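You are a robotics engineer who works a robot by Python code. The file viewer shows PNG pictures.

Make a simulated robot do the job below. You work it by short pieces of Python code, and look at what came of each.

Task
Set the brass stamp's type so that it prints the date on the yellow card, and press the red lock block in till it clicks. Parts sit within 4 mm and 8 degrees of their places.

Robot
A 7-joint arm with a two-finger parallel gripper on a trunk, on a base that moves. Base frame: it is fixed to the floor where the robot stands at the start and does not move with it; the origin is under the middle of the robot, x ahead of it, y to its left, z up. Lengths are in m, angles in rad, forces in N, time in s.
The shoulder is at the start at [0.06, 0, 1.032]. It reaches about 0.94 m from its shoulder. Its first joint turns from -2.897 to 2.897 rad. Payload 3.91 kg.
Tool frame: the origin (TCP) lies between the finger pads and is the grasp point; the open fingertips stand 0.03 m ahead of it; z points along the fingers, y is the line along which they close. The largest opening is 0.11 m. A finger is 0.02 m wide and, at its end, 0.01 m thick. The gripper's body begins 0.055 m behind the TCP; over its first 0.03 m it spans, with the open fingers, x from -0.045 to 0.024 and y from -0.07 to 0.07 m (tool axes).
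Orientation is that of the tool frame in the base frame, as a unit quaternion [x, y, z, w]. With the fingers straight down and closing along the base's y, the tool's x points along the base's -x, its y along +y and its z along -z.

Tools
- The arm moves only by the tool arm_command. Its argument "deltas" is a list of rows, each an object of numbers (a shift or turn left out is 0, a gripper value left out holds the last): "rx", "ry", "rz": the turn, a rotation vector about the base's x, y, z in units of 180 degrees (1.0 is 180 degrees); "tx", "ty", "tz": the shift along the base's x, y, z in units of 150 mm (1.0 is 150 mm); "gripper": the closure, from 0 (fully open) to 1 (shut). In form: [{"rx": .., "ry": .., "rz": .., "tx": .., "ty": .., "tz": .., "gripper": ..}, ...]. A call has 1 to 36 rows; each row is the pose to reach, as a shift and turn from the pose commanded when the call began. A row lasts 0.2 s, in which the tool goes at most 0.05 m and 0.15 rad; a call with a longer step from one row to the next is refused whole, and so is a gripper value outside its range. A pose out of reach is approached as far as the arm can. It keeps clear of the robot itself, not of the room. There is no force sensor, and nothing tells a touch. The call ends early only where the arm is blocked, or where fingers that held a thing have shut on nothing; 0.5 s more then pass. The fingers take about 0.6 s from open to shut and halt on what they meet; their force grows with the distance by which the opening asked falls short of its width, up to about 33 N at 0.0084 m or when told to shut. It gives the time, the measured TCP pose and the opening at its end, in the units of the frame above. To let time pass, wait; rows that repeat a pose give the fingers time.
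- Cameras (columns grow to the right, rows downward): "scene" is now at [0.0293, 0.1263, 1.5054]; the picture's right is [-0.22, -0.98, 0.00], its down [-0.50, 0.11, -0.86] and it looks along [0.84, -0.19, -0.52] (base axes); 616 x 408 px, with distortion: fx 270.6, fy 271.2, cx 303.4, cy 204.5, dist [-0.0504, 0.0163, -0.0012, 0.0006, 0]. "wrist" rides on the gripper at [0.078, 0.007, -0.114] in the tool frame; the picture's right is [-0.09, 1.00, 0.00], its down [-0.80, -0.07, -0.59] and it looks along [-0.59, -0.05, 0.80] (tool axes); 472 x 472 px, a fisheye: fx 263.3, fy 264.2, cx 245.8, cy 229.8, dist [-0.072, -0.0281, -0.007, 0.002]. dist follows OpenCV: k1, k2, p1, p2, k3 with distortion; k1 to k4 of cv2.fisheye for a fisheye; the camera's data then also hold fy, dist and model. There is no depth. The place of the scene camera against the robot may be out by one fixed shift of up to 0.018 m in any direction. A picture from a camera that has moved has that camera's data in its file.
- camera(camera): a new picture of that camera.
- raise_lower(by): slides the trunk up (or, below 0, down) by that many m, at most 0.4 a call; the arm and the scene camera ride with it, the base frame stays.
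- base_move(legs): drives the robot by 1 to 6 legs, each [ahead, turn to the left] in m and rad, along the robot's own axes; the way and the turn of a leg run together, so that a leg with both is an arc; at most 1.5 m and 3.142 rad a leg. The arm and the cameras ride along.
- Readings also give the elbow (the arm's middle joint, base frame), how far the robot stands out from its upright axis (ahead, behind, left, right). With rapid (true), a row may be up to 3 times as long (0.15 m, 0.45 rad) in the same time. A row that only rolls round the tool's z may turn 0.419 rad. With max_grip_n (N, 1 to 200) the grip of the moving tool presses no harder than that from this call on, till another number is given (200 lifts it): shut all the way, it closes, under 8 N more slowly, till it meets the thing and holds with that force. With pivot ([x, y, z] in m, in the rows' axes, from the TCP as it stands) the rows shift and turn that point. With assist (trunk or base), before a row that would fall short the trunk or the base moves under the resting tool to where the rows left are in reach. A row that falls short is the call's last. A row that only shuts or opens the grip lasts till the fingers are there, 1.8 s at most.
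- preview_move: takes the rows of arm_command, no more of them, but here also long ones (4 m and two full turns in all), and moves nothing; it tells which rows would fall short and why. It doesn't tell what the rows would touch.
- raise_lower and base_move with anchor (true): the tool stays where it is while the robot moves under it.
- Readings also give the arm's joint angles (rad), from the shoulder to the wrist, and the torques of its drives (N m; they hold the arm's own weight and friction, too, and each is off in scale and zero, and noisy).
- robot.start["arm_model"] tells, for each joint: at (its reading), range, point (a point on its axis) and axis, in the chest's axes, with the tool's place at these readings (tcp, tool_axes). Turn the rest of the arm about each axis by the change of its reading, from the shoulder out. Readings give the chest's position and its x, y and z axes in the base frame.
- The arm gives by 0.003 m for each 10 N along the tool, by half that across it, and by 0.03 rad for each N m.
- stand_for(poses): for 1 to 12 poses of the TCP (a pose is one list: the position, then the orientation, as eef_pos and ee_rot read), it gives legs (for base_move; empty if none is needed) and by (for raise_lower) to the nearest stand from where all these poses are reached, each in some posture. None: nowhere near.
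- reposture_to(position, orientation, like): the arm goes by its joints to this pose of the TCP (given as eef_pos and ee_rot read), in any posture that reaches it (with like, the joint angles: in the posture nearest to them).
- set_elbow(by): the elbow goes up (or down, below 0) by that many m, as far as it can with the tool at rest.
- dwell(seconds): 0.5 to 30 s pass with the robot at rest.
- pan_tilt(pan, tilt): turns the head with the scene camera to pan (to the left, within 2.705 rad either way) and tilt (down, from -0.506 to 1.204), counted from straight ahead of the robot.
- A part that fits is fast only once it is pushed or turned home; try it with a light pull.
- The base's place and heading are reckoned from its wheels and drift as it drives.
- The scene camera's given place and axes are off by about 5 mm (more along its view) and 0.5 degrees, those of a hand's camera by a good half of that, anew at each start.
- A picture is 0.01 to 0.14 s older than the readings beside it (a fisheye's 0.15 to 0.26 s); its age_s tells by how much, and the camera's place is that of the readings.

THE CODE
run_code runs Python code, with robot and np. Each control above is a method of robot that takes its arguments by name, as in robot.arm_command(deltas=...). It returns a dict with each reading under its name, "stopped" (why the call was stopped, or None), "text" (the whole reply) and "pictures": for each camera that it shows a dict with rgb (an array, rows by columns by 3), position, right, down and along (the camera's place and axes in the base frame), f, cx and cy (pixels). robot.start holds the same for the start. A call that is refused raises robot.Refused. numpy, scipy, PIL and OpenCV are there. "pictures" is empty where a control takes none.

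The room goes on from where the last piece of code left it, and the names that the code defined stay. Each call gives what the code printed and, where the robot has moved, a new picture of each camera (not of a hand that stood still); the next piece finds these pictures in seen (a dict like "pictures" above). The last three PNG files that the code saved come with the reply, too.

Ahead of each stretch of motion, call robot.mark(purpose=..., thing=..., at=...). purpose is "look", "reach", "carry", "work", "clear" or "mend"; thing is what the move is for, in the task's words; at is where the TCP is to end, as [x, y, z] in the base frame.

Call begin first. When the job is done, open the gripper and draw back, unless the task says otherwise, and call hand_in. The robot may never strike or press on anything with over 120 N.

Request:
begin()

```text
The code runs in /workdir/runs/start0.
t: 0.0
eef_pos: [0.2355, -0.253, 1.107]
ee_rot: [0.0, 1.0, 0.0, 0.001]
opening: 0.1101
joint angles: [0.337, -0.208, -0.538, 2.143, -0.113, 1.18, -0.82]
joint torques: [0.03, -4.3, 0.62, -7.89, -0.04, 0.01, 0.06]
elbow: [0.0108, -0.0032, 1.4099]
trunk travel left (down, up): [-0.477, 0.133]
robot x, y, heading: [-0.0025, -0.0, 0.001]
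stands out: [0.292, 0.25, 0.258, 0.323]
chest position: [0.0004, 0.0004, 1.0321]
chest axes: [[1.0, 0.0, 0.0], [0.0, 1.0, 0.0], [0.0, 0.0, 1.0]]
head pan, tilt: [-0.22, 0.543]
at 0 s; pictures: scene, wrist
```

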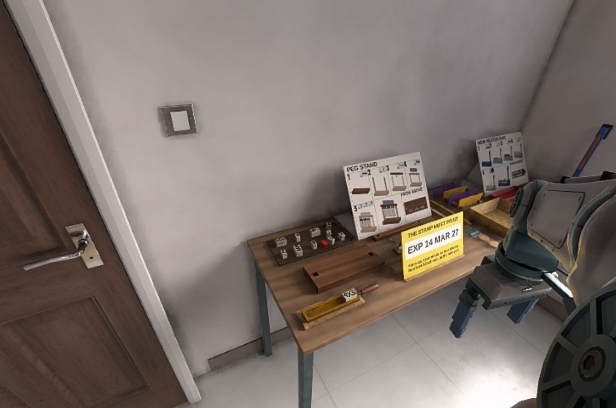

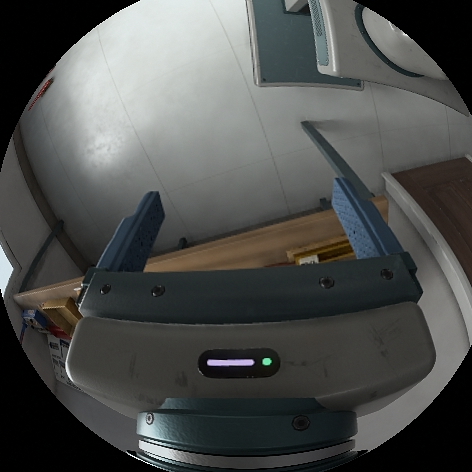

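```python
import cv2, json
from PIL import Image
s=robot.start
print(s.keys())
print(s['arm_model'])
for k,v in s['pictures'].items():
    print(k,{a:b for a,b in v.items() if a!='rgb'})
im=s['pictures']['scene']['rgb']
def crop(im,x0,y0,x1,y1,sc,name):
    c=im[y0:y1,x0:x1]
    c=cv2.resize(c,None,fx=sc,fy=sc,interpolation=cv2.INTER_CUBIC)
    Image.fromarray(c).save(name)
crop(im,240,130,540,350,4,'a.png')
```

```text
dict_keys(['stopped', 'text', 't', 'eef_pos', 'ee_rot', 'opening', 'joint angles', 'joint torques', 'elbow', 'trunk travel left (down, up)', 'robot x, y, heading', 'stands out', 'chest position', 'chest axes', 'head pan, tilt', 'pictures', 'arm_model'])
{'at': [0.33685, -0.20717, -0.53721, 2.14344, -0.11397, 1.17897, -0.821], 'range': [[-2.86234, 2.86234], [-1.46608, 2.05949], [-2.56563, 2.56563], [0.03491, 2.56563], [-2.86234, 2.86234], [-2.00713, 2.00713], [-3.00197, 3.00197]], 'point': [[0.06, 0.0, -0.1599], [0.06, 0.0, 0.0001], [0.0379, 0.0077, 0.1116], [0.0099, -0.003, 0.3786], [0.087, -0.0921, 0.3706], [0.237, -0.2531, 0.2797], [0.237, -0.2531, 0.2097]], 'axis': [[0.0, 0.0, -1.0], [0.3305, 0.9438, 0.0], [-0.1941, 0.0679, 0.9786], [0.7566, 0.6453, 0.1052], [0.6299, -0.6763, -0.3818], [0.7318, 0.6815, 0.0001], [0.0, 0.0, -1.0]], 'slides': [False, False, False, False, False, False, False], 'tcp': [0.237, -0.2531, 0.0747], 'tool_axes': [[-1.0, 0.0, 0.0], [0.0, 1.0, 0.0], [0.0, 0.0, -1.0]]}
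scene {'position': array([0.0293, 0.1263, 1.5054]), 'right': array([-0.2189, -0.9758,  0.    ]), 'down': array([-0.5037,  0.113 , -0.8565]), 'along': array([ 0.8357, -0.1875, -0.5162]), 'f': 270.6, 'cx': 303.4, 'cy': 204.5, 'fy': 271.2, 'dist': array([-0.0504,  0.0163, -0.0012,  0.0006,  0.    ]), 'model': 'radial', 'age_s': 0.033}
wrist {'position': array([ 0.1581, -0.2448,  1.22  ]), 'right': array([0.0883, 0.9961, 0.0016]), 'down': array([ 0.8008, -0.0719,  0.5945]), 'along': array([ 0.5923, -0.0512, -0.8041]), 'f': 263.3, 'cx': 245.8, 'cy': 229.8, 'fy': 264.2, 'dist': array([-0.072 , -0.0281, -0.007 ,  0.002 ]), 'model': 'fisheye', 'age_s': 0.212}
at 0 s; pictures: a.png
```

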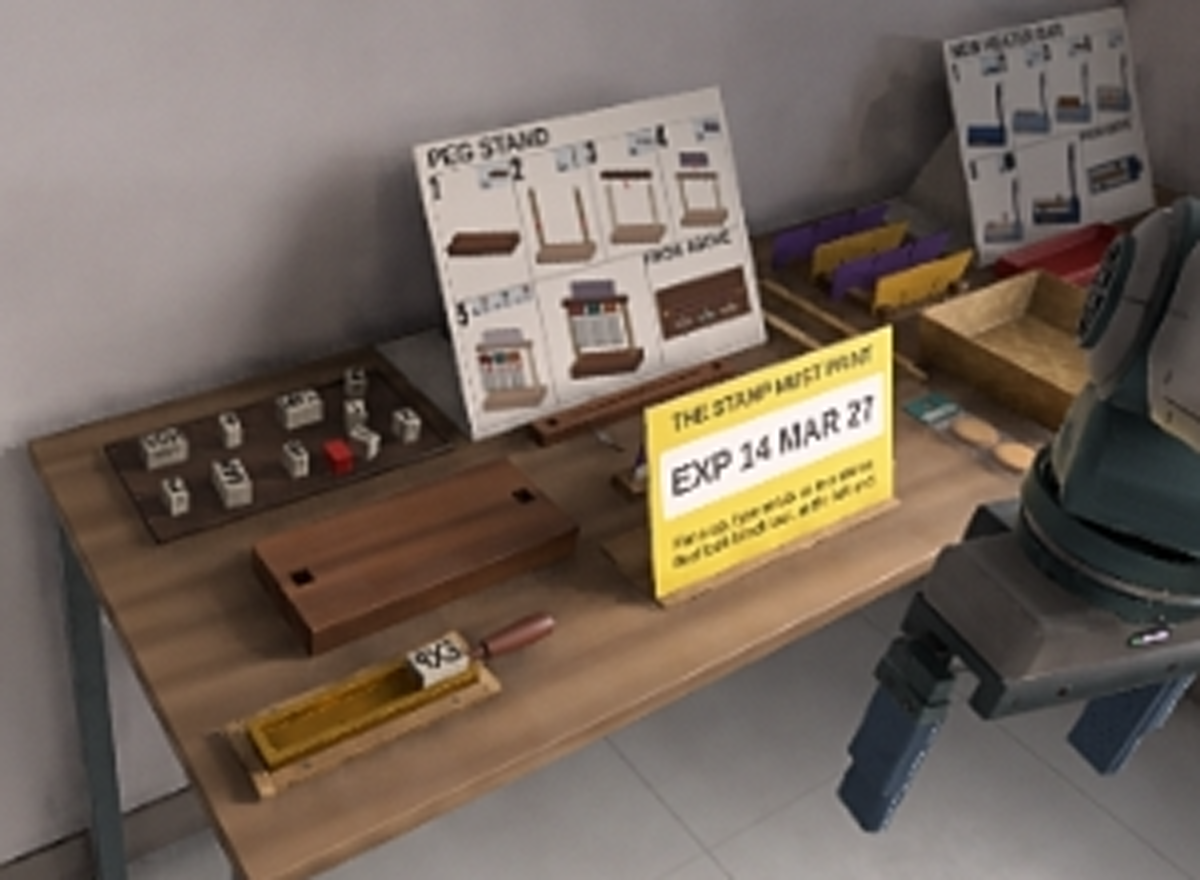

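```python
def ray(p,u,v):
    K=np.array([[p['f'],0,p['cx']],[0,p.get('fy',p['f']),p['cy']],[0,0,1.]])
    pt=np.array([[[u,v]]],float)
    if p['model']=='fisheye':
        n=cv2.fisheye.undistortPoints(pt,K,np.array(p['dist'],float))[0,0]
    else:
        n=cv2.undistortPoints(pt,K,np.array(p['dist'],float))[0,0]
    d=n[0]*p['right']+n[1]*p['down']+p['along']
    return d/np.linalg.norm(d)
def onz(p,u,v,z):
    d=ray(p,u,v); return p['position']+d*(z-p['position'][2])/d[2]
def proj(p,P):
    P=np.atleast_2d(np.array(P,float))-p['position']
    c=np.stack([P@p['right'],P@p['down'],P@p['along']],1)
    K=np.array([[p['f'],0,p['cx']],[0,p.get('fy',p['f']),p['cy']],[0,0,1.]])
    if p['model']=='fisheye':
        o=cv2.fisheye.projectPoints(c[:,None,:],np.zeros(3),np.zeros(3),K,np.array(p['dist'],float))[0]
    else:
        o=cv2.projectPoints(c,np.zeros(3),np.zeros(3),K,np.array(p['dist'],float))[0]
    return o[:,0,:]
S0=s['pictures']['scene'];W0=s['pictures']['wrist']
print('back leg foot',onz(S0,268,355,0))
print('wall floor',onz(S0,210,372,0),onz(S0,290,338,0))
for z in (0.7,0.75,0.8,0.85):
    print(z,[onz(S0,*q,z).round(3) for q in [(247,240),(303,351),(460,279),(330,308),(305,243)]])
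print('front leg foot wrist',onz(W0,304,123,0))
for z in (0.7,0.75,0.8,0.85): print(z,onz(W0,386,197,z),onz(W0,150,259,z))
crop(W0['rgb'],236,100,472,300,4,'a.png')
```

```text
back leg foot [0.90313103 0.13583059 0.        ]
wall floor [0.87406706 0.45257805 0.        ] [ 0.97914974 -0.00454018  0.        ]
0.7 [array([1.074, 0.167, 0.7  ]), array([0.486, 0.025, 0.7  ]), array([ 0.631, -0.652,  0.7  ]), array([ 0.62 , -0.103,  0.7  ]), array([ 0.992, -0.097,  0.7  ])]
0.75 [array([1.009, 0.164, 0.75 ]), array([0.458, 0.031, 0.75 ]), array([ 0.594, -0.604,  0.75 ]), array([ 0.583, -0.089,  0.75 ]), array([ 0.932, -0.084,  0.75 ])]
0.8 [array([0.944, 0.162, 0.8  ]), array([0.43 , 0.038, 0.8  ]), array([ 0.557, -0.555,  0.8  ]), array([ 0.546, -0.074,  0.8  ]), array([ 0.873, -0.07 ,  0.8  ])]
0.85 [array([0.879, 0.159, 0.85 ]), array([0.401, 0.044, 0.85 ]), array([ 0.519, -0.507,  0.85 ]), array([ 0.51, -0.06,  0.85]), array([ 0.813, -0.056,  0.85 ])]
front leg foot wrist [0.45273105 0.00972584 0.        ]
0.7 [0.46967724 0.08829922 0.7       ] [ 0.61973634 -0.56002893  0.7       ]
0.75 [0.43971789 0.05627045 0.75      ] [ 0.57534823 -0.52971846  0.75      ]
0.8 [0.40975854 0.02424168 0.8       ] [ 0.53096012 -0.49940799  0.8       ]
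0.85 [ 0.37979919 -0.00778709  0.85      ] [ 0.48657201 -0.46909751  0.85      ]
at 0 s; pictures: a.png
```

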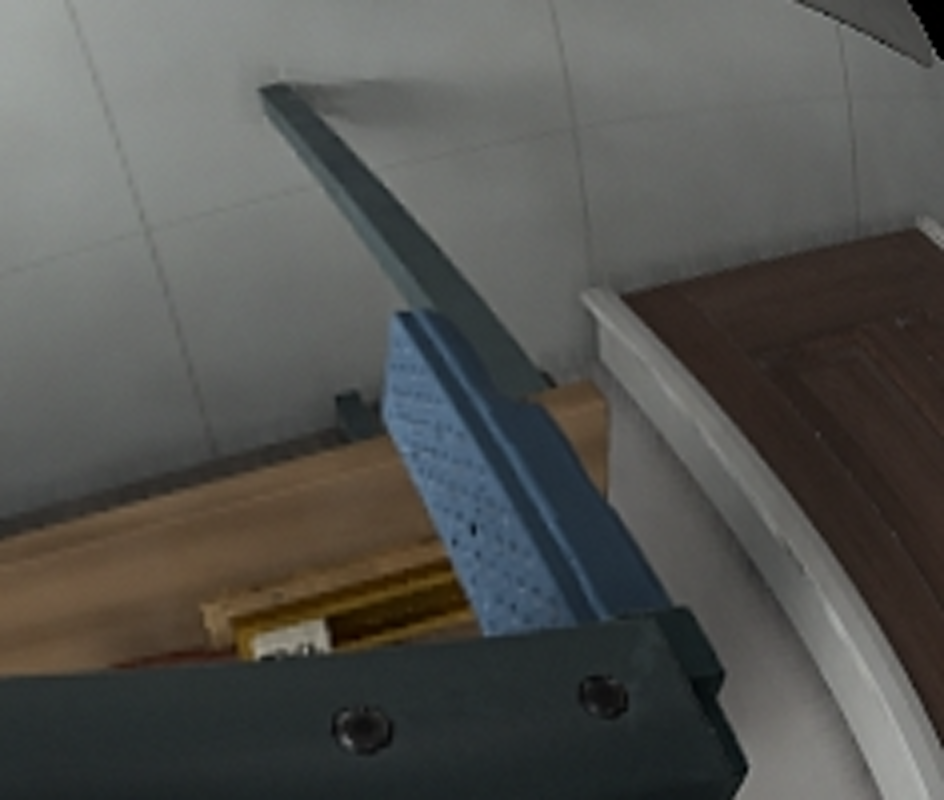

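```python
from scipy.spatial.transform import Rotation as R
def tri(obs):
    A=np.zeros((3,3));b=np.zeros(3)
    for p,u,v in obs:
        d=ray(p,u,v);M=np.eye(3)-np.outer(d,d);A+=M;b+=M@p['position']
    X=np.linalg.solve(A,b)
    return X,[np.linalg.norm(np.cross(ray(p,u,v),X-p['position'])) for p,u,v in obs]
print(tri([(S0,303,350),(W0,387,200)]))
print(tri([(S0,240+498/4,130+687/4),(W0,236+203/4,100+607/4)]))
for z in (0.1,0.2,0.3): print(z,[onz(W0,*q,z).round(3) for q in [(254,85),(362,88),(247,0)]])
for z in (0.5,0.7,0.8,0.9): print(z,[onz(W0,*q,z).round(3) for q in [(318,72),(440,97)]])
def qdown(yaw):
    return (R.from_euler('z',yaw)*R.from_quat([0,1,0,0])).as_quat()
q=list(qdown(0.23))
pts=[onz(S0,*uv,0.82) for uv in [(281,240),(329,224),(341,235),(284,253),(315,311),(345,297)]]
print(np.round(pts,3))
print(robot.stand_for(poses=[list(p+[0,0,0.015])+q for p in pts]+[list(p+[0,0,0.12])+q for p in pts]))
crop(S0['rgb'],260,210,360,275,10,'a.png')
crop(S0['rgb'],395,205,475,290,10,'b.png')
```

```text
(array([0.43062748, 0.03659028, 0.79016499]), [np.float64(0.006347340618097054), np.float64(0.00634734061809705)])
(array([ 0.54357127, -0.18904553,  0.79447804]), [np.float64(0.003994006226081673), np.float64(0.003994006226081665)])
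0.1 [array([ 0.244, -0.216,  0.1  ]), array([0.241, 0.275, 0.1  ]), array([-0.216, -0.205,  0.1  ])]
0.2 [array([ 0.236, -0.219,  0.2  ]), array([0.234, 0.229, 0.2  ]), array([-0.182, -0.208,  0.2  ])]
0.3 [array([ 0.229, -0.221,  0.3  ]), array([0.226, 0.183, 0.3  ]), array([-0.149, -0.212,  0.3  ])]
0.5 [array([ 0.174, -0.047,  0.5  ]), array([0.163, 0.455, 0.5  ])]
0.7 [array([ 0.17 , -0.102,  0.7  ]), array([0.161, 0.261, 0.7  ])]
0.8 [array([ 0.167, -0.13 ,  0.8  ]), array([0.161, 0.164, 0.8  ])]
0.9 [array([ 0.165, -0.157,  0.9  ]), array([0.16 , 0.066, 0.9  ])]
[[ 0.888  0.026  0.82 ]
 [ 0.953 -0.196  0.82 ]
 [ 0.867 -0.221  0.82 ]
 [ 0.808  0.027  0.82 ]
 [ 0.531 -0.022  0.82 ]
 [ 0.561 -0.127  0.82 ]]
{'stopped': None, 'text': 'legs: [[0.0, -0.675], [0.4802, 0.0], [0.0, 0.675]]\nby: -0.2', 'legs': [[0.0, -0.675], [0.4802, 0.0], [0.0, 0.675]], 'by': -0.2, 'pictures': {}}
at 0 s; pictures: scene, wrist, a.png, b.png
```

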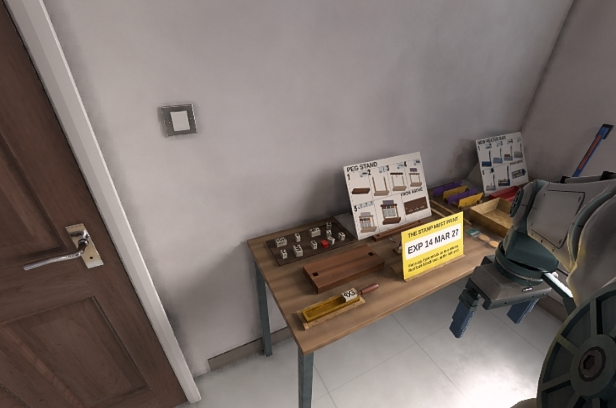

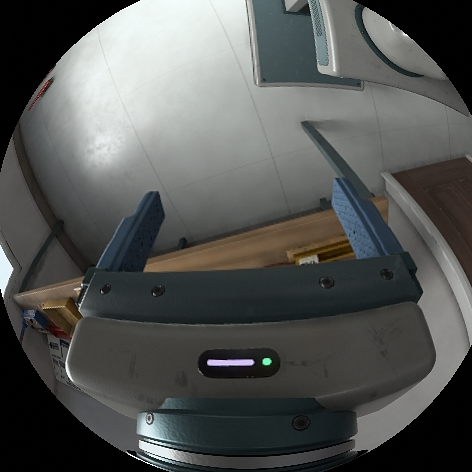

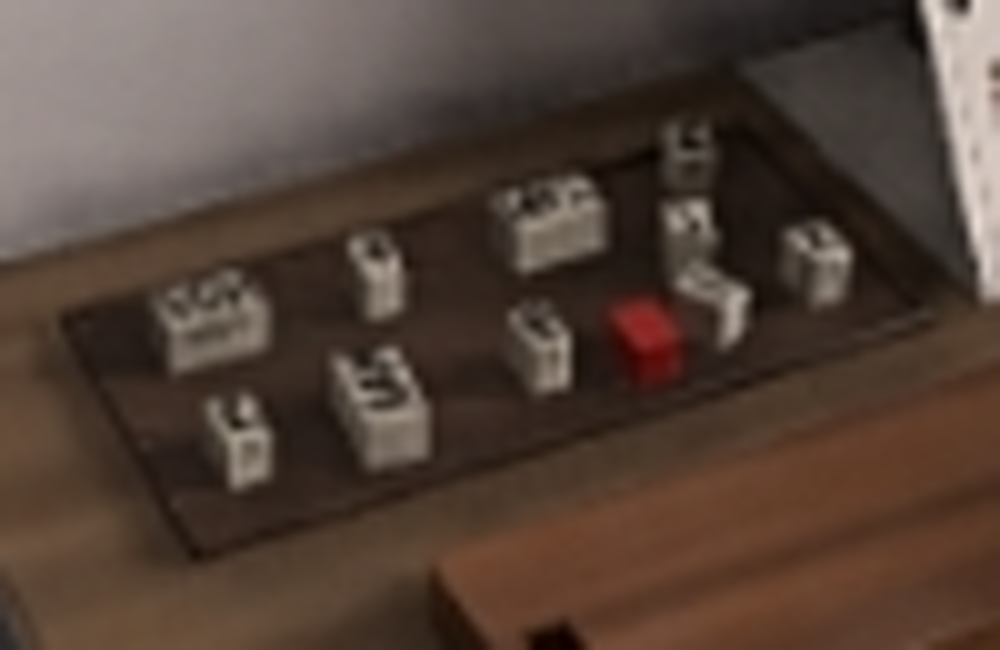

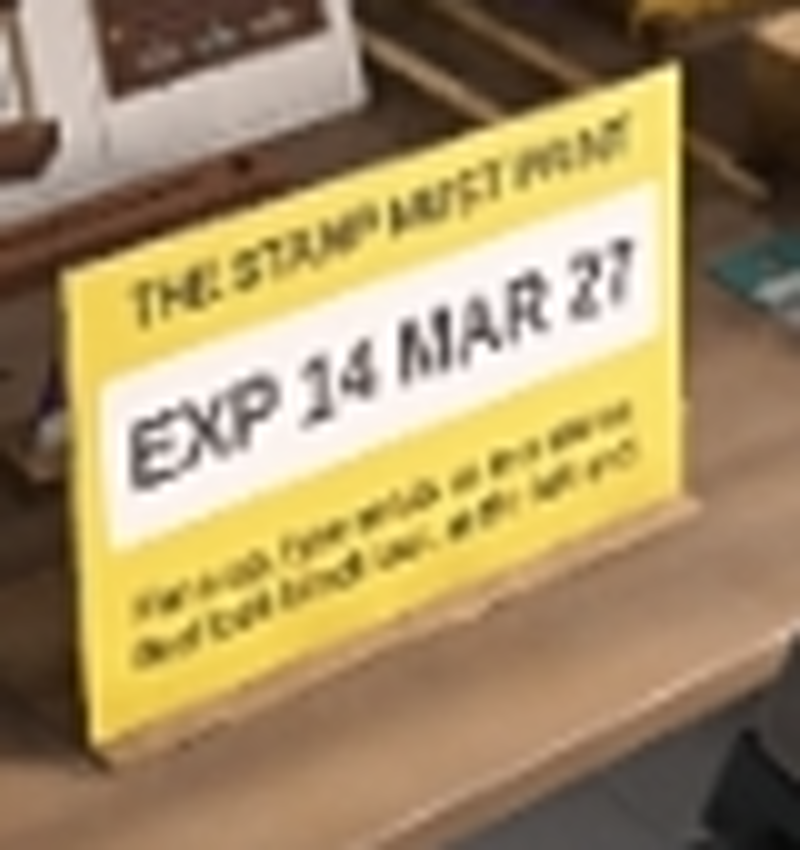

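```python
ZT=0.79
C=onz(S0,303,350,ZT); B=onz(S0,247,240,ZT); F=onz(S0,240+935/4,130+565/4,ZT)
print(C,B,F,np.degrees(np.arctan2(*(B-C)[[1,0]])),np.degrees(np.arctan2(*(C-F)[[1,0]]))-90)
th=np.radians(13.0)
U=np.array([np.cos(th),np.sin(th),0]);V=np.array([-np.sin(th),np.cos(th),0])
def uv(P): return np.array([(P-C)@U,(P-C)@V,P[2]]).round(3)
for n,(a,b,z) in dict(cardL=(657,603,ZT),cardR=(897,503,ZT),pegL=(474,440,ZT),pegR=(765,342,ZT),blockFL=(311,655,ZT),blockFR=(578,548,ZT),stL=(262,797,ZT),stR=(500,690,ZT),trFL=(160,542,ZT),trFR=(455,445,ZT),trBL=(105,447,ZT)).items():
    print(n,uv(onz(S0,240+a/4,130+b/4,z)))
for z in (0.9,0.92,0.94,0.96): print('card top',uv(onz(S0,240+645/4,130+408/4,z)))
for z in (0.96,1.0,1.04): print('peg top',uv(onz(S0,240+414/4,130+147/4,z)))
am=s['arm_model']
def fk(q):
    T=np.eye(4)
    pts=[]
    for i in range(7):
        ax=np.array(am['axis'][i]);p=np.array(am['point'][i])
        pts.append((T@np.r_[p,1])[:3])
        Rm=R.from_rotvec(ax/np.linalg.norm(ax)*(q[i]-am['at'][i])).as_matrix()
        M=np.eye(4);M[:3,:3]=Rm;M[:3,3]=p-Rm@p
        T=T@M
    return (T@np.r_[am['tcp'],1])[:3],T[:3,:3]@np.array(am['tool_axes']).T,pts
for e in (0.035,0.2,0.4,0.6,2.4,2.56):
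    q=list(am['at']);q[3]=e
    p=fk(q)[2];print(e,np.linalg.norm(p[5]-p[1]))
crop(W0['rgb'],236,0,472,130,5,'a.png')
```

```text
[0.43802252 0.03584746 0.79      ] [0.95689889 0.16214169 0.79      ] [ 0.58485184 -0.64172738  0.79      ] 13.679756629601886 12.226854482325408
cardL [ 0.071 -0.429  0.79 ]
cardR [ 0.064 -0.736  0.79 ]
pegL [ 0.331 -0.418  0.79 ]
pegR [ 0.331 -0.847  0.79 ]
blockFL [ 0.154 -0.128  0.79 ]
blockFR [ 0.156 -0.411  0.79 ]
stL [ 0.054 -0.034  0.79 ]
stR [ 0.056 -0.248  0.79 ]
trFL [ 0.332 -0.064  0.79 ]
trFR [ 0.332 -0.395  0.79 ]
trBL [ 0.488 -0.063  0.79 ]
card top [ 0.191 -0.498  0.9  ]
card top [ 0.172 -0.475  0.92 ]
card top [ 0.153 -0.453  0.94 ]
card top [ 0.134 -0.431  0.96 ]
peg top [ 0.684 -0.556  0.96 ]
peg top [ 0.606 -0.502  1.   ]
peg top [ 0.528 -0.448  1.04 ]
0.035 0.7311095945726414
0.2 0.733811015102132
0.4 0.7304051424775918
0.6 0.7197136056750133
2.4 0.336173302462658
2.56 0.28322425805653856
at 0 s; pictures: a.png
```

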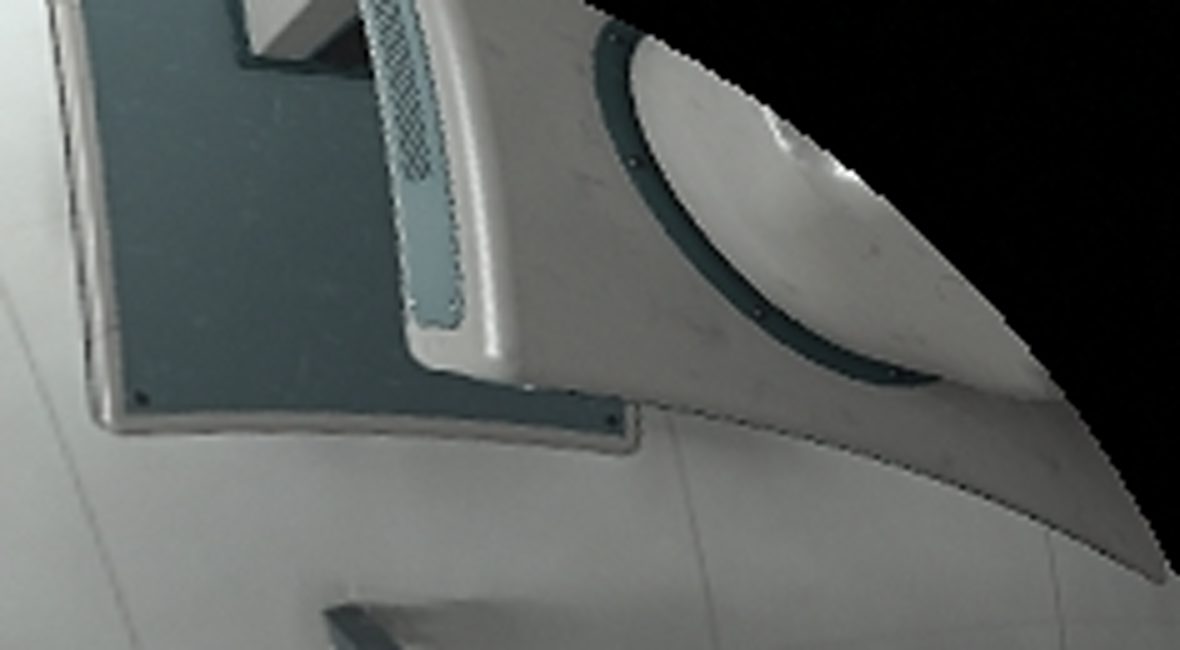

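```python
tgt=C+(-0.25)*U+(-0.36)*V
from scipy.optimize import fsolve
rr=0.10
def f(x):
    h,d=x
    p=np.array([-0.0025,0])+d*np.array([np.cos(h),np.sin(h)])+rr*np.array([np.sin(th)-np.sin(h),-np.cos(th)+np.cos(h)])
    return p-tgt[:2]
h,d=fsolve(f,[-1,0.4]);print(tgt,h,d)
legs=[[0,h-0.001],[d,0],[rr*(th-h),th-h]]
endp=tgt[:2]+R.from_euler('z',th).apply([0.238,-0.253,0])[:2]
robot.mark(purpose='reach',thing='type for the brass stamp',at=[float(endp[0]),float(endp[1]),1.107])
r=robot.base_move(legs=legs);print(r['text'])
r=robot.pan_tilt(pan=0.12,tilt=0.85);print(r['text'])
```

```text
[ 0.27541238 -0.37116352  0.79      ] -1.090373279379535 0.36078274504998586
t: 8.4
eef_pos: [0.5654, -0.5726, 1.1056]
ee_rot: [-0.112, 0.994, 0.0, 0.0]
opening: 0.1101
joint angles: [0.337, -0.208, -0.538, 2.143, -0.113, 1.178, -0.82]
joint torques: [-0.41, -4.4, 0.66, -7.55, 0.02, -0.03, 0.06]
elbow: [0.2887, -0.38, 1.407]
trunk travel left (down, up): [-0.477, 0.133]
robot x, y, heading: [0.2822, -0.3812, 0.221]
stands out: [0.292, 0.257, 0.258, 0.323]
chest position: [0.2783, -0.38, 1.0312]
chest axes: [[0.975, 0.2221, 0.0002], [-0.2221, 0.975, 0.0], [-0.0002, 0.0, 1.0]]
head pan, tilt: [-0.22, 0.543]
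t: 9.7
eef_pos: [0.5656, -0.5725, 1.1056]
ee_rot: [-0.112, 0.994, 0.0, 0.0]
opening: 0.1101
joint angles: [0.337, -0.208, -0.538, 2.143, -0.113, 1.178, -0.82]
joint torques: [0.03, -4.27, 0.72, -7.48, -0.04, 0.01, 0.08]
elbow: [0.2887, -0.38, 1.407]
trunk travel left (down, up): [-0.477, 0.133]
robot x, y, heading: [0.2822, -0.3812, 0.221]
stands out: [0.292, 0.257, 0.258, 0.323]
chest position: [0.2784, -0.38, 1.0312]
chest axes: [[0.975, 0.222, 0.0], [-0.222, 0.975, 0.0], [0.0, 0.0, 1.0]]
head pan, tilt: [0.119, 0.852]
at 10 s; pictures: scene, wrist
```

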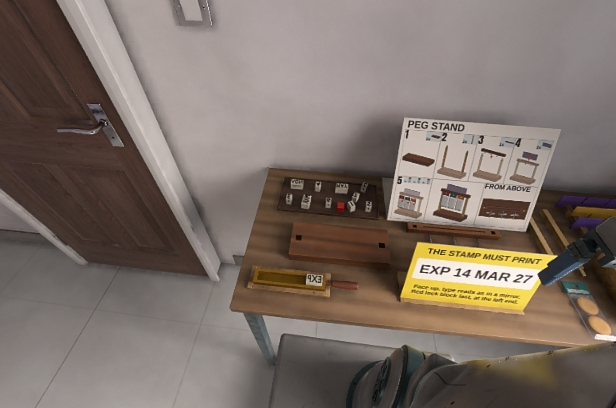

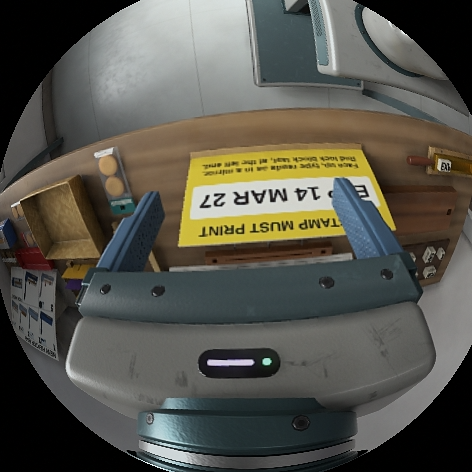

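```python
def shot(cam,n=6):
    ps=[robot.camera(camera=cam)['pictures'][cam] for i in range(n)]
    p=dict(ps[-1]);p['rgb']=np.mean([q['rgb'].astype(float) for q in ps],0).round().astype(np.uint8);return p
S1=shot('scene');W1=shot('wrist')
crop(S1['rgb'],270,170,385,225,11,'a.png')
crop(S1['rgb'],240,255,370,305,10,'b.png')
print(tri([(S0,303,350),(S1,231,307)]),tri([(S0,247,240),(S1,269,168)]))
print(tri([(S1,417,242),(W1,397,232)]),tri([(S1,400,300),(W1,360,144)]))
```

```text
(array([0.43157839, 0.03688735, 0.80025152]), [np.float64(0.0005848733302205737), np.float64(0.0005848733302207472)]) (array([0.93793689, 0.16133065, 0.80429986]), [np.float64(0.0002703474704534219), np.float64(0.0002703474704534468)])
(array([ 0.6501533 , -0.34528466,  0.9698425 ]), [np.float64(0.00335344906538062), np.float64(0.0033534490653807725)]) (array([ 0.58457491, -0.36184515,  0.80291071]), [np.float64(0.005575235624069315), np.float64(0.005575235624069441)])
at 10 s; pictures: a.png, b.png
```

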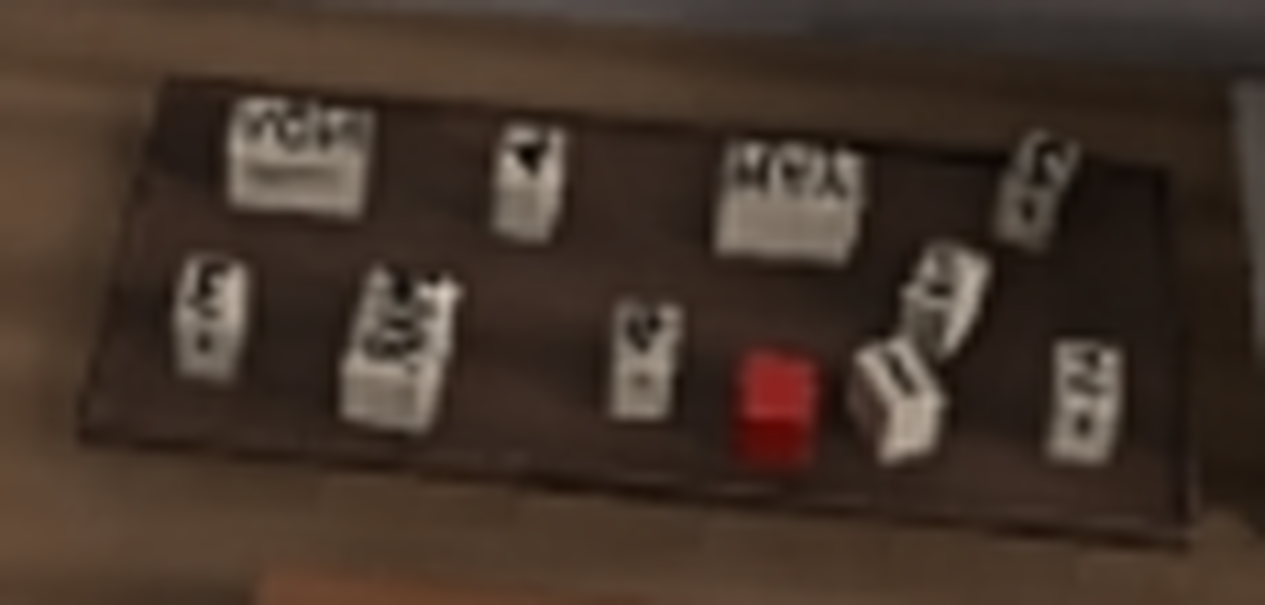

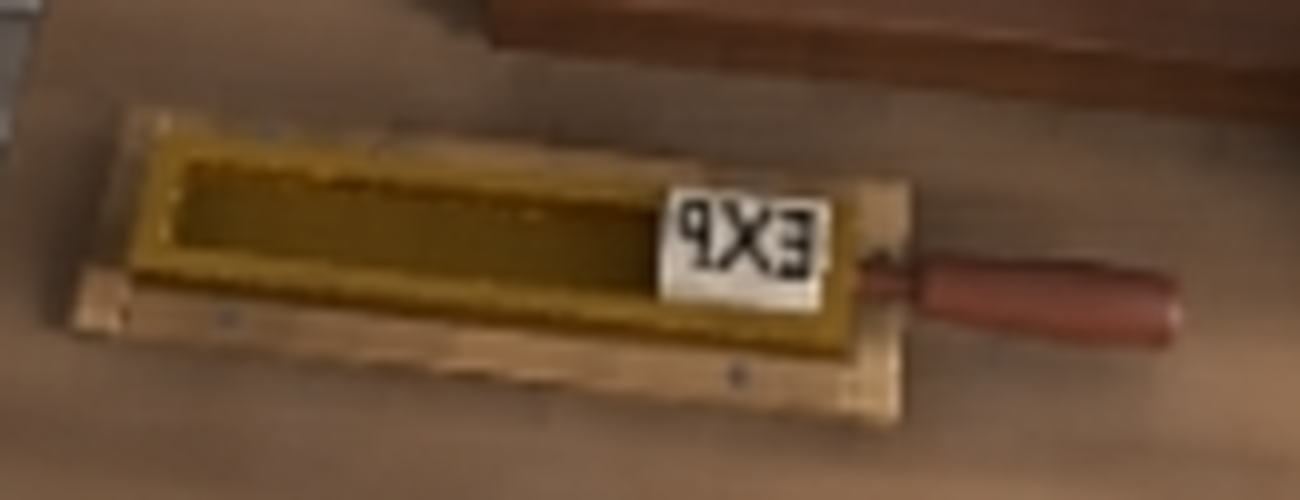

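```python
ZT=0.801;C=np.array([0.4316,0.0369,0.0])
def P(u,v,z): return C+u*U+v*V+np.array([0,0,z])
def uv(X): return np.array([(X-C)@U,(X-C)@V,X[2]]).round(4)
print({k:v for k,v in r.items() if k in('eef_pos','ee_rot','opening')})
for n,(a,b,z) in dict(expTL=(672,187,.84),expTR=(832,200,.84),inL1=(185,160,.825),inL2=(175,245,.825)).items(): print(n,uv(onz(S1,240+a/10-.45,255+b/10-.45,z)))
for n,(a,b) in dict(A=(300,122),B=(530,150),Cc=(795,170),D=(1050,155),E=(212,285),F=(400,315),G=(648,328),red=(778,382),H=(893,368),I=(950,270),J=(1087,370)).items(): print(n,uv(onz(S1,270+a/11-.45,170+b/11-.45,0.835)))
def Rdown(yaw): return R.from_euler('z',th+yaw)*R.from_quat([0,1,0,0])
cmd={'p':np.array(r['eef_pos'],float),'R':R.from_quat(r['ee_rot']),'g':0.0}
cmd['yaw']=(cmd['R']*Rdown(0).inv()).as_rotvec()[2]
def g_of(op): return float(np.clip(1-op/0.11,0,1))
from scipy.interpolate import PchipInterpolator
def plan(wps,vmax=0.042,wmax=0.135,nmin=3):
    # wps: (pos,yaw,gripper); smooth path through them with eased ends
    K=np.array([np.r_[cmd['p'],cmd['yaw'],cmd['g']]]+[np.r_[w[0],w[1],w[2]] for w in wps])
    cost=lambda D:np.maximum(np.linalg.norm(D[:,:3],axis=1)/vmax,np.abs(D[:,3])/wmax)
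    t=np.r_[0,np.cumsum(np.maximum(cost(np.diff(K,axis=0)),1e-3))]
    Q=PchipInterpolator(t,K)(np.linspace(0,t[-1],600))
    L=np.r_[0,np.cumsum(cost(np.diff(Q,axis=0))+1e-9)]
    n=nmin
    while True:
        w=np.array([min(1,(i+1)*0.4,(n-i)*0.35) for i in range(n)])
        if w.sum()>=L[-1]:break
        n+=1
    sL=np.cumsum(w)/w.sum()*L[-1]
    return np.stack([np.interp(sL,L,Q[:,j]) for j in range(5)],1)
def rows_of(Q):
    rows=[]
    for k in Q:
        rv=(Rdown(k[3])*cmd['R'].inv()).as_rotvec()/np.pi
        d=(k[:3]-cmd['p'])/0.15
        rows.append(dict(rx=float(rv[0]),ry=float(rv[1]),rz=float(rv[2]),tx=float(d[0]),ty=float(d[1]),tz=float(d[2]),gripper=float(np.clip(k[4],0,1))))
    return rows
def go(wps,vmax=0.042,wmax=0.135,nmin=3,**kw):
    global r
    Q=plan(wps,vmax,wmax,nmin)
    r=robot.arm_command(deltas=rows_of(Q),**kw)
    cmd.update(p=Q[-1,:3].copy(),yaw=Q[-1,3],R=Rdown(Q[-1,3]),g=Q[-1,4])
    rep(len(Q))
    return r
def rep(n=0):
    e=np.array(r['eef_pos']);rv=(R.from_quat(r['ee_rot'])*cmd['R'].inv()).as_rotvec()
    print('rows',n,'stopped',r['stopped'],'t',r['t'],'uvz',uv(e),'err mm',((uv(e)-uv(cmd['p']))*1000).round(1),'rot err deg',np.degrees([rv@U,rv@V,rv[2]]).round(2),'open',r['opening'])
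    print('  q',r['joint angles'],'tq',r['joint torques'],'chest',r['chest position'])
print(uv(cmd['p']),cmd['yaw'])
YL=-np.pi/2
wp=[(P(0.03,-0.33,1.085),YL*0.65,g_of(0.08)),(P(0.09,-0.18,0.95),YL,g_of(0.08))]
Q=plan(wp);print(len(Q));print(robot.preview_move(deltas=rows_of(Q))['text'])
Q=plan(wp+[(P(0.09,-0.18,0.86),YL,0),(P(0.42,-0.17,0.93),YL,0),(P(0.42,-0.17,0.85),YL,0)],vmax=0.1,wmax=0.3);print(robot.preview_move(deltas=rows_of(Q))['text'])
```

```text
{'eef_pos': [0.5656, -0.5725, 1.1056], 'ee_rot': [-0.112, 0.994, 0.0, 0.0], 'opening': 0.1101}
expTL [ 0.0942 -0.1808  0.84  ]
expTR [ 0.0953 -0.2217  0.84  ]
inL1 [ 0.0943 -0.0516  0.825 ]
inL2 [ 0.0703 -0.0544  0.825 ]
A [ 0.4338 -0.1099  0.835 ]
B [ 0.4298 -0.1816  0.835 ]
Cc [ 0.4305 -0.2627  0.835 ]
D [ 0.4463 -0.3404  0.835 ]
E [ 0.3625 -0.0933  0.835 ]
F [ 0.357  -0.1496  0.835 ]
G [ 0.3603 -0.2217  0.835 ]
red [ 0.3438 -0.2598  0.835 ]
H [ 0.353  -0.2925  0.835 ]
I [ 0.3938 -0.3093  0.835 ]
J [ 0.3586 -0.3481  0.835 ]
[-0.0065 -0.6239  1.1056] -0.002487172764754049
15
every row is in reach
every row is in reach
at 10 s; pictures: scene, wrist
```

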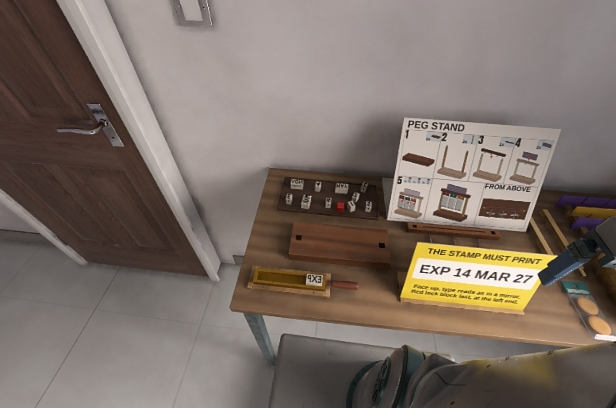

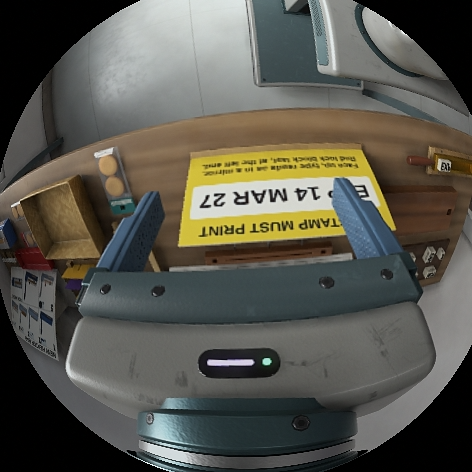

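```python
def mark(purpose,thing,X): robot.mark(purpose=purpose,thing=thing,at=[float(x) for x in X])
wp=[(P(0.065,-0.34,1.07),YL*0.62,g_of(0.09)),(P(0.11,-0.18,0.925),YL,g_of(0.09))]
mark('look','brass stamp',wp[-1][0])
go(wp)
W2=shot('wrist');S2=shot('scene')
crop(W2['rgb'],150,10,330,280,5,'a.png')
```

```text
rows 15 stopped None t 13.1 uvz [ 0.109  -0.1809  0.9261] err mm [-1.  -0.9  1.1] rot err deg [ 0.02  0.16 -0.09] open 0.0908
  q [0.056, 0.272, 0.702, 2.314, -0.291, 0.642, 2.433] tq [0.21, -10.94, 1.4, -5.33, 0.08, -0.1, 0.04] chest [0.2783, -0.3802, 1.0312]
at 13 s; pictures: scene, wrist, a.png
```

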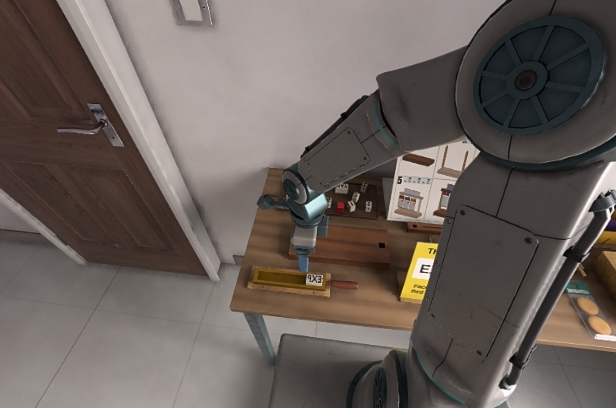

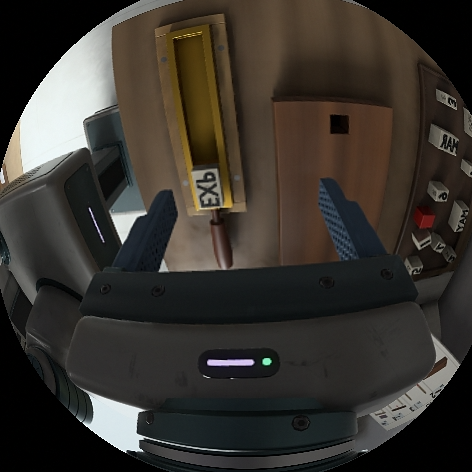

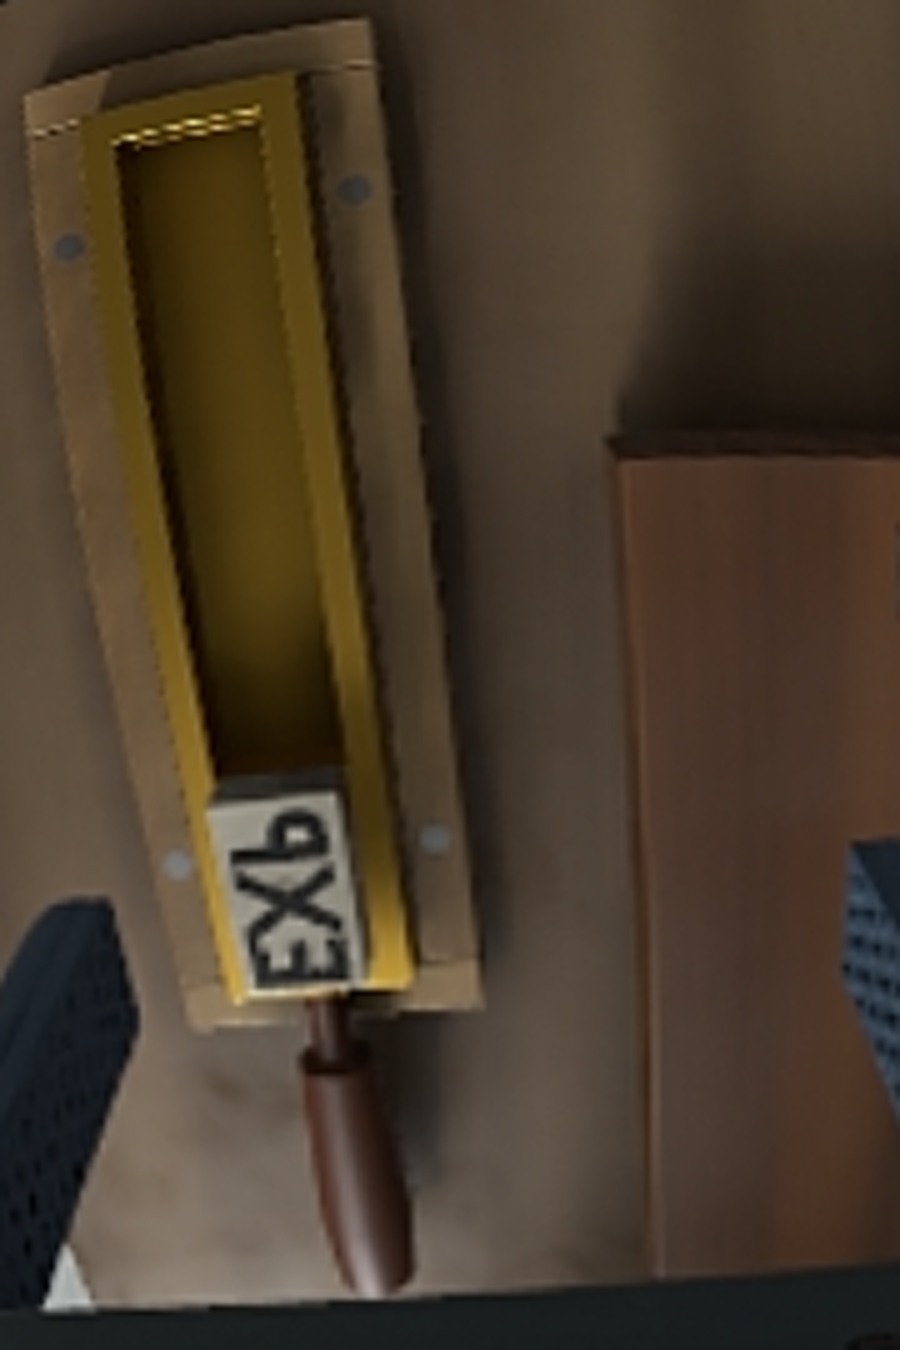

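```python
def ortho(p,z,u0,u1,v0,v1,ppm,name,grid=0.01,gain=1.0,gam=1.0):
    # picture: right = -v, up = +u
    w=int(round((v1-v0)*ppm));h=int(round((u1-u0)*ppm))
    vv,uu=np.meshgrid(v1-np.arange(w)/ppm,u1-np.arange(h)/ppm)
    X=C+uu.reshape(-1,1)*U+vv.reshape(-1,1)*V+np.array([0,0,z])
    m=proj(p,X).reshape(h,w,2).astype(np.float32)
    o=cv2.remap(p['rgb'],m[...,0],m[...,1],cv2.INTER_CUBIC)
    o=np.clip(255*(o/255.)**gam*gain,0,255).astype(np.uint8)
    if grid:
        for k in range(int(np.ceil(v0/grid)),int(np.floor(v1/grid))+1):
            x=int(round((v1-k*grid)*ppm));cv2.line(o,(x,0),(x,8),(0,255,255),1);cv2.putText(o,str(int(round(k*grid*1000))),(x-14,20),0,0.35,(0,255,255),1)
            for j in range(int(np.ceil(u0/grid)),int(np.floor(u1/grid))+1):
                cv2.circle(o,(x,int(round((u1-j*grid)*ppm))),1,(0,255,255),-1)
        for j in range(int(np.ceil(u0/grid)),int(np.floor(u1/grid))+1):
            y=int(round((u1-j*grid)*ppm));cv2.putText(o,str(int(round(j*grid*1000))),(2,y+4),0,0.35,(0,255,255),1)
    if name: Image.fromarray(o).save(name)
    return o
def px(x,y,x0,y0,sc): return (x0+(x+.5)/sc-.5,y0+(y+.5)/sc-.5)
for n,a,b in [('screw FL',(228,318),(68,247)),('screw FR',(738,375),(178,863)),('exp TL',(672,187),(337,790)),('exp TR',(832,200),(361,988)),('brass FL',(130,268),(82,118)),('brass BL',(160,137),(297,72))]:
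    X,e=tri([(S1,*px(*a,240,255,10)),(W2,*px(*b,150,10,5))]);print(n,uv(X),np.round(e,4))
ortho(W2,0.825,0.04,0.13,-0.26,-0.02,6000,'a.png',gam=0.7)
ortho(W2,0.835,0.31,0.48,-0.38,-0.06,4000,'b.png',gam=0.7)
```

```text
screw FL [ 0.0511 -0.0774  0.8288] [0.0044 0.0044]
screw FR [ 0.0522 -0.2013  0.8248] [0.0009 0.0009]
exp TL [ 0.088  -0.1802  0.8505] [0.0013 0.0013]
exp TR [ 0.088  -0.2191  0.8493] [0.0033 0.0033]
brass FL [ 0.0577 -0.0521  0.8354] [0.005 0.005]
brass BL [ 0.0927 -0.0526  0.839 ] [0.0054 0.0054]
at 13 s; pictures: a.png, b.png
```

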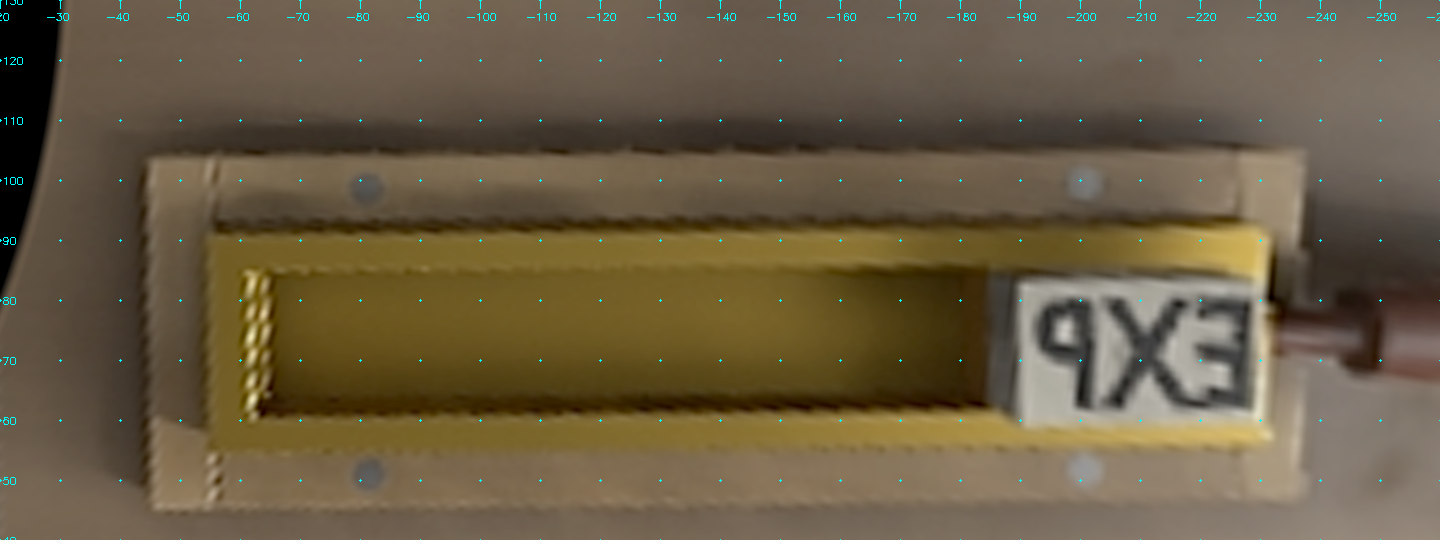

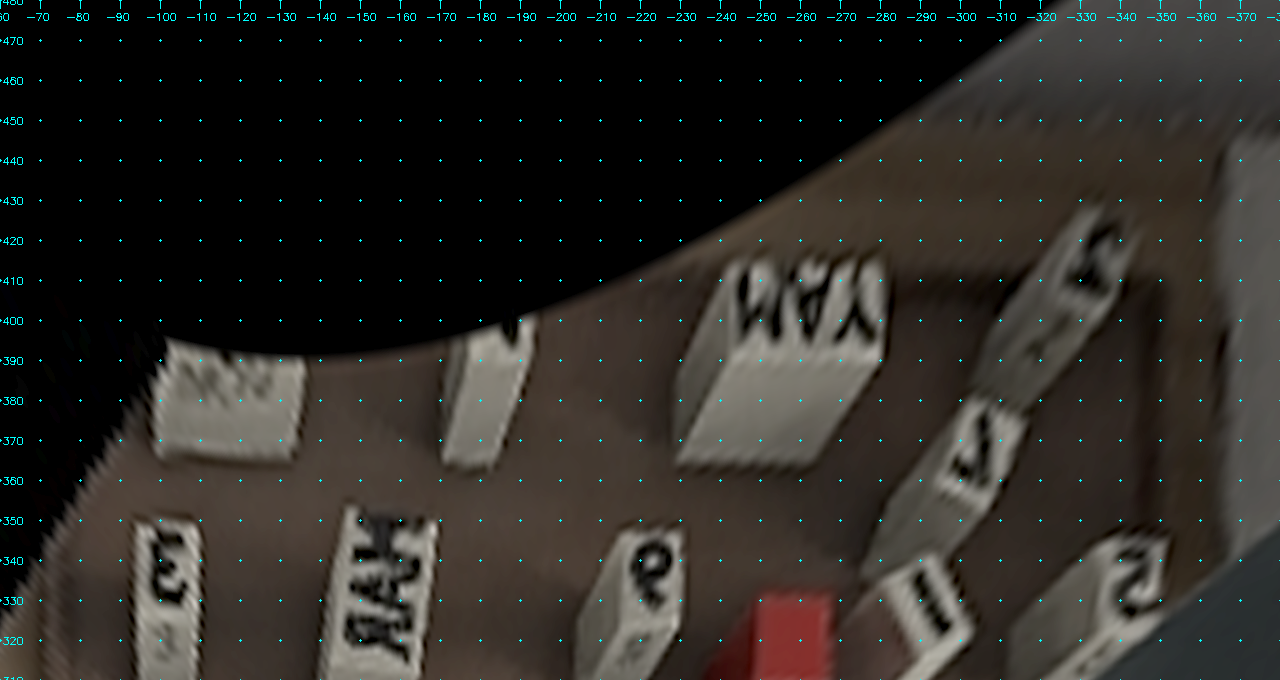

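```python
ortho(W2,0.822,0.28,0.45,-0.39,-0.07,4000,'b.png',gam=0.7)
```

```text
at 13 s; pictures: b.png
```

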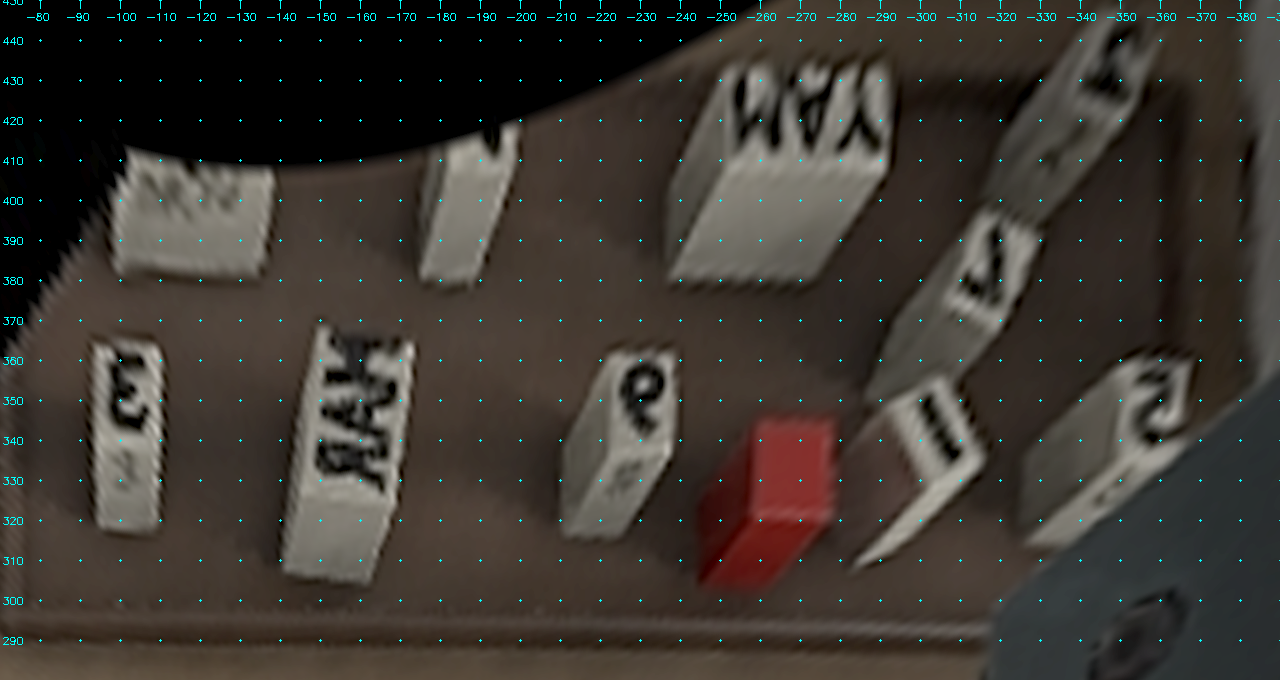

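```python
wp=[(P(0.345,-0.302,0.90),np.radians(-60),g_of(0.07))]
mark('reach','type piece 1',wp[-1][0])
go(wp)
W3=shot('wrist');S3=shot('scene')
ortho(W3,0.822,0.28,0.48,-0.40,-0.07,4000,'b.png',gam=0.7)
```

```text
rows 9 stopped None t 15.3 uvz [ 0.3451 -0.3029  0.9011] err mm [ 0.1 -0.9  1.1] rot err deg [-0.09  0.07 -0.03] open 0.0703
  q [0.335, 0.724, 0.663, 1.703, -0.545, 0.906, 1.597] tq [-0.14, -20.11, 3.93, -5.74, -0.07, -0.08, 0.13] chest [0.2786, -0.3799, 1.0314]
at 15 s; pictures: scene, wrist, b.png
```

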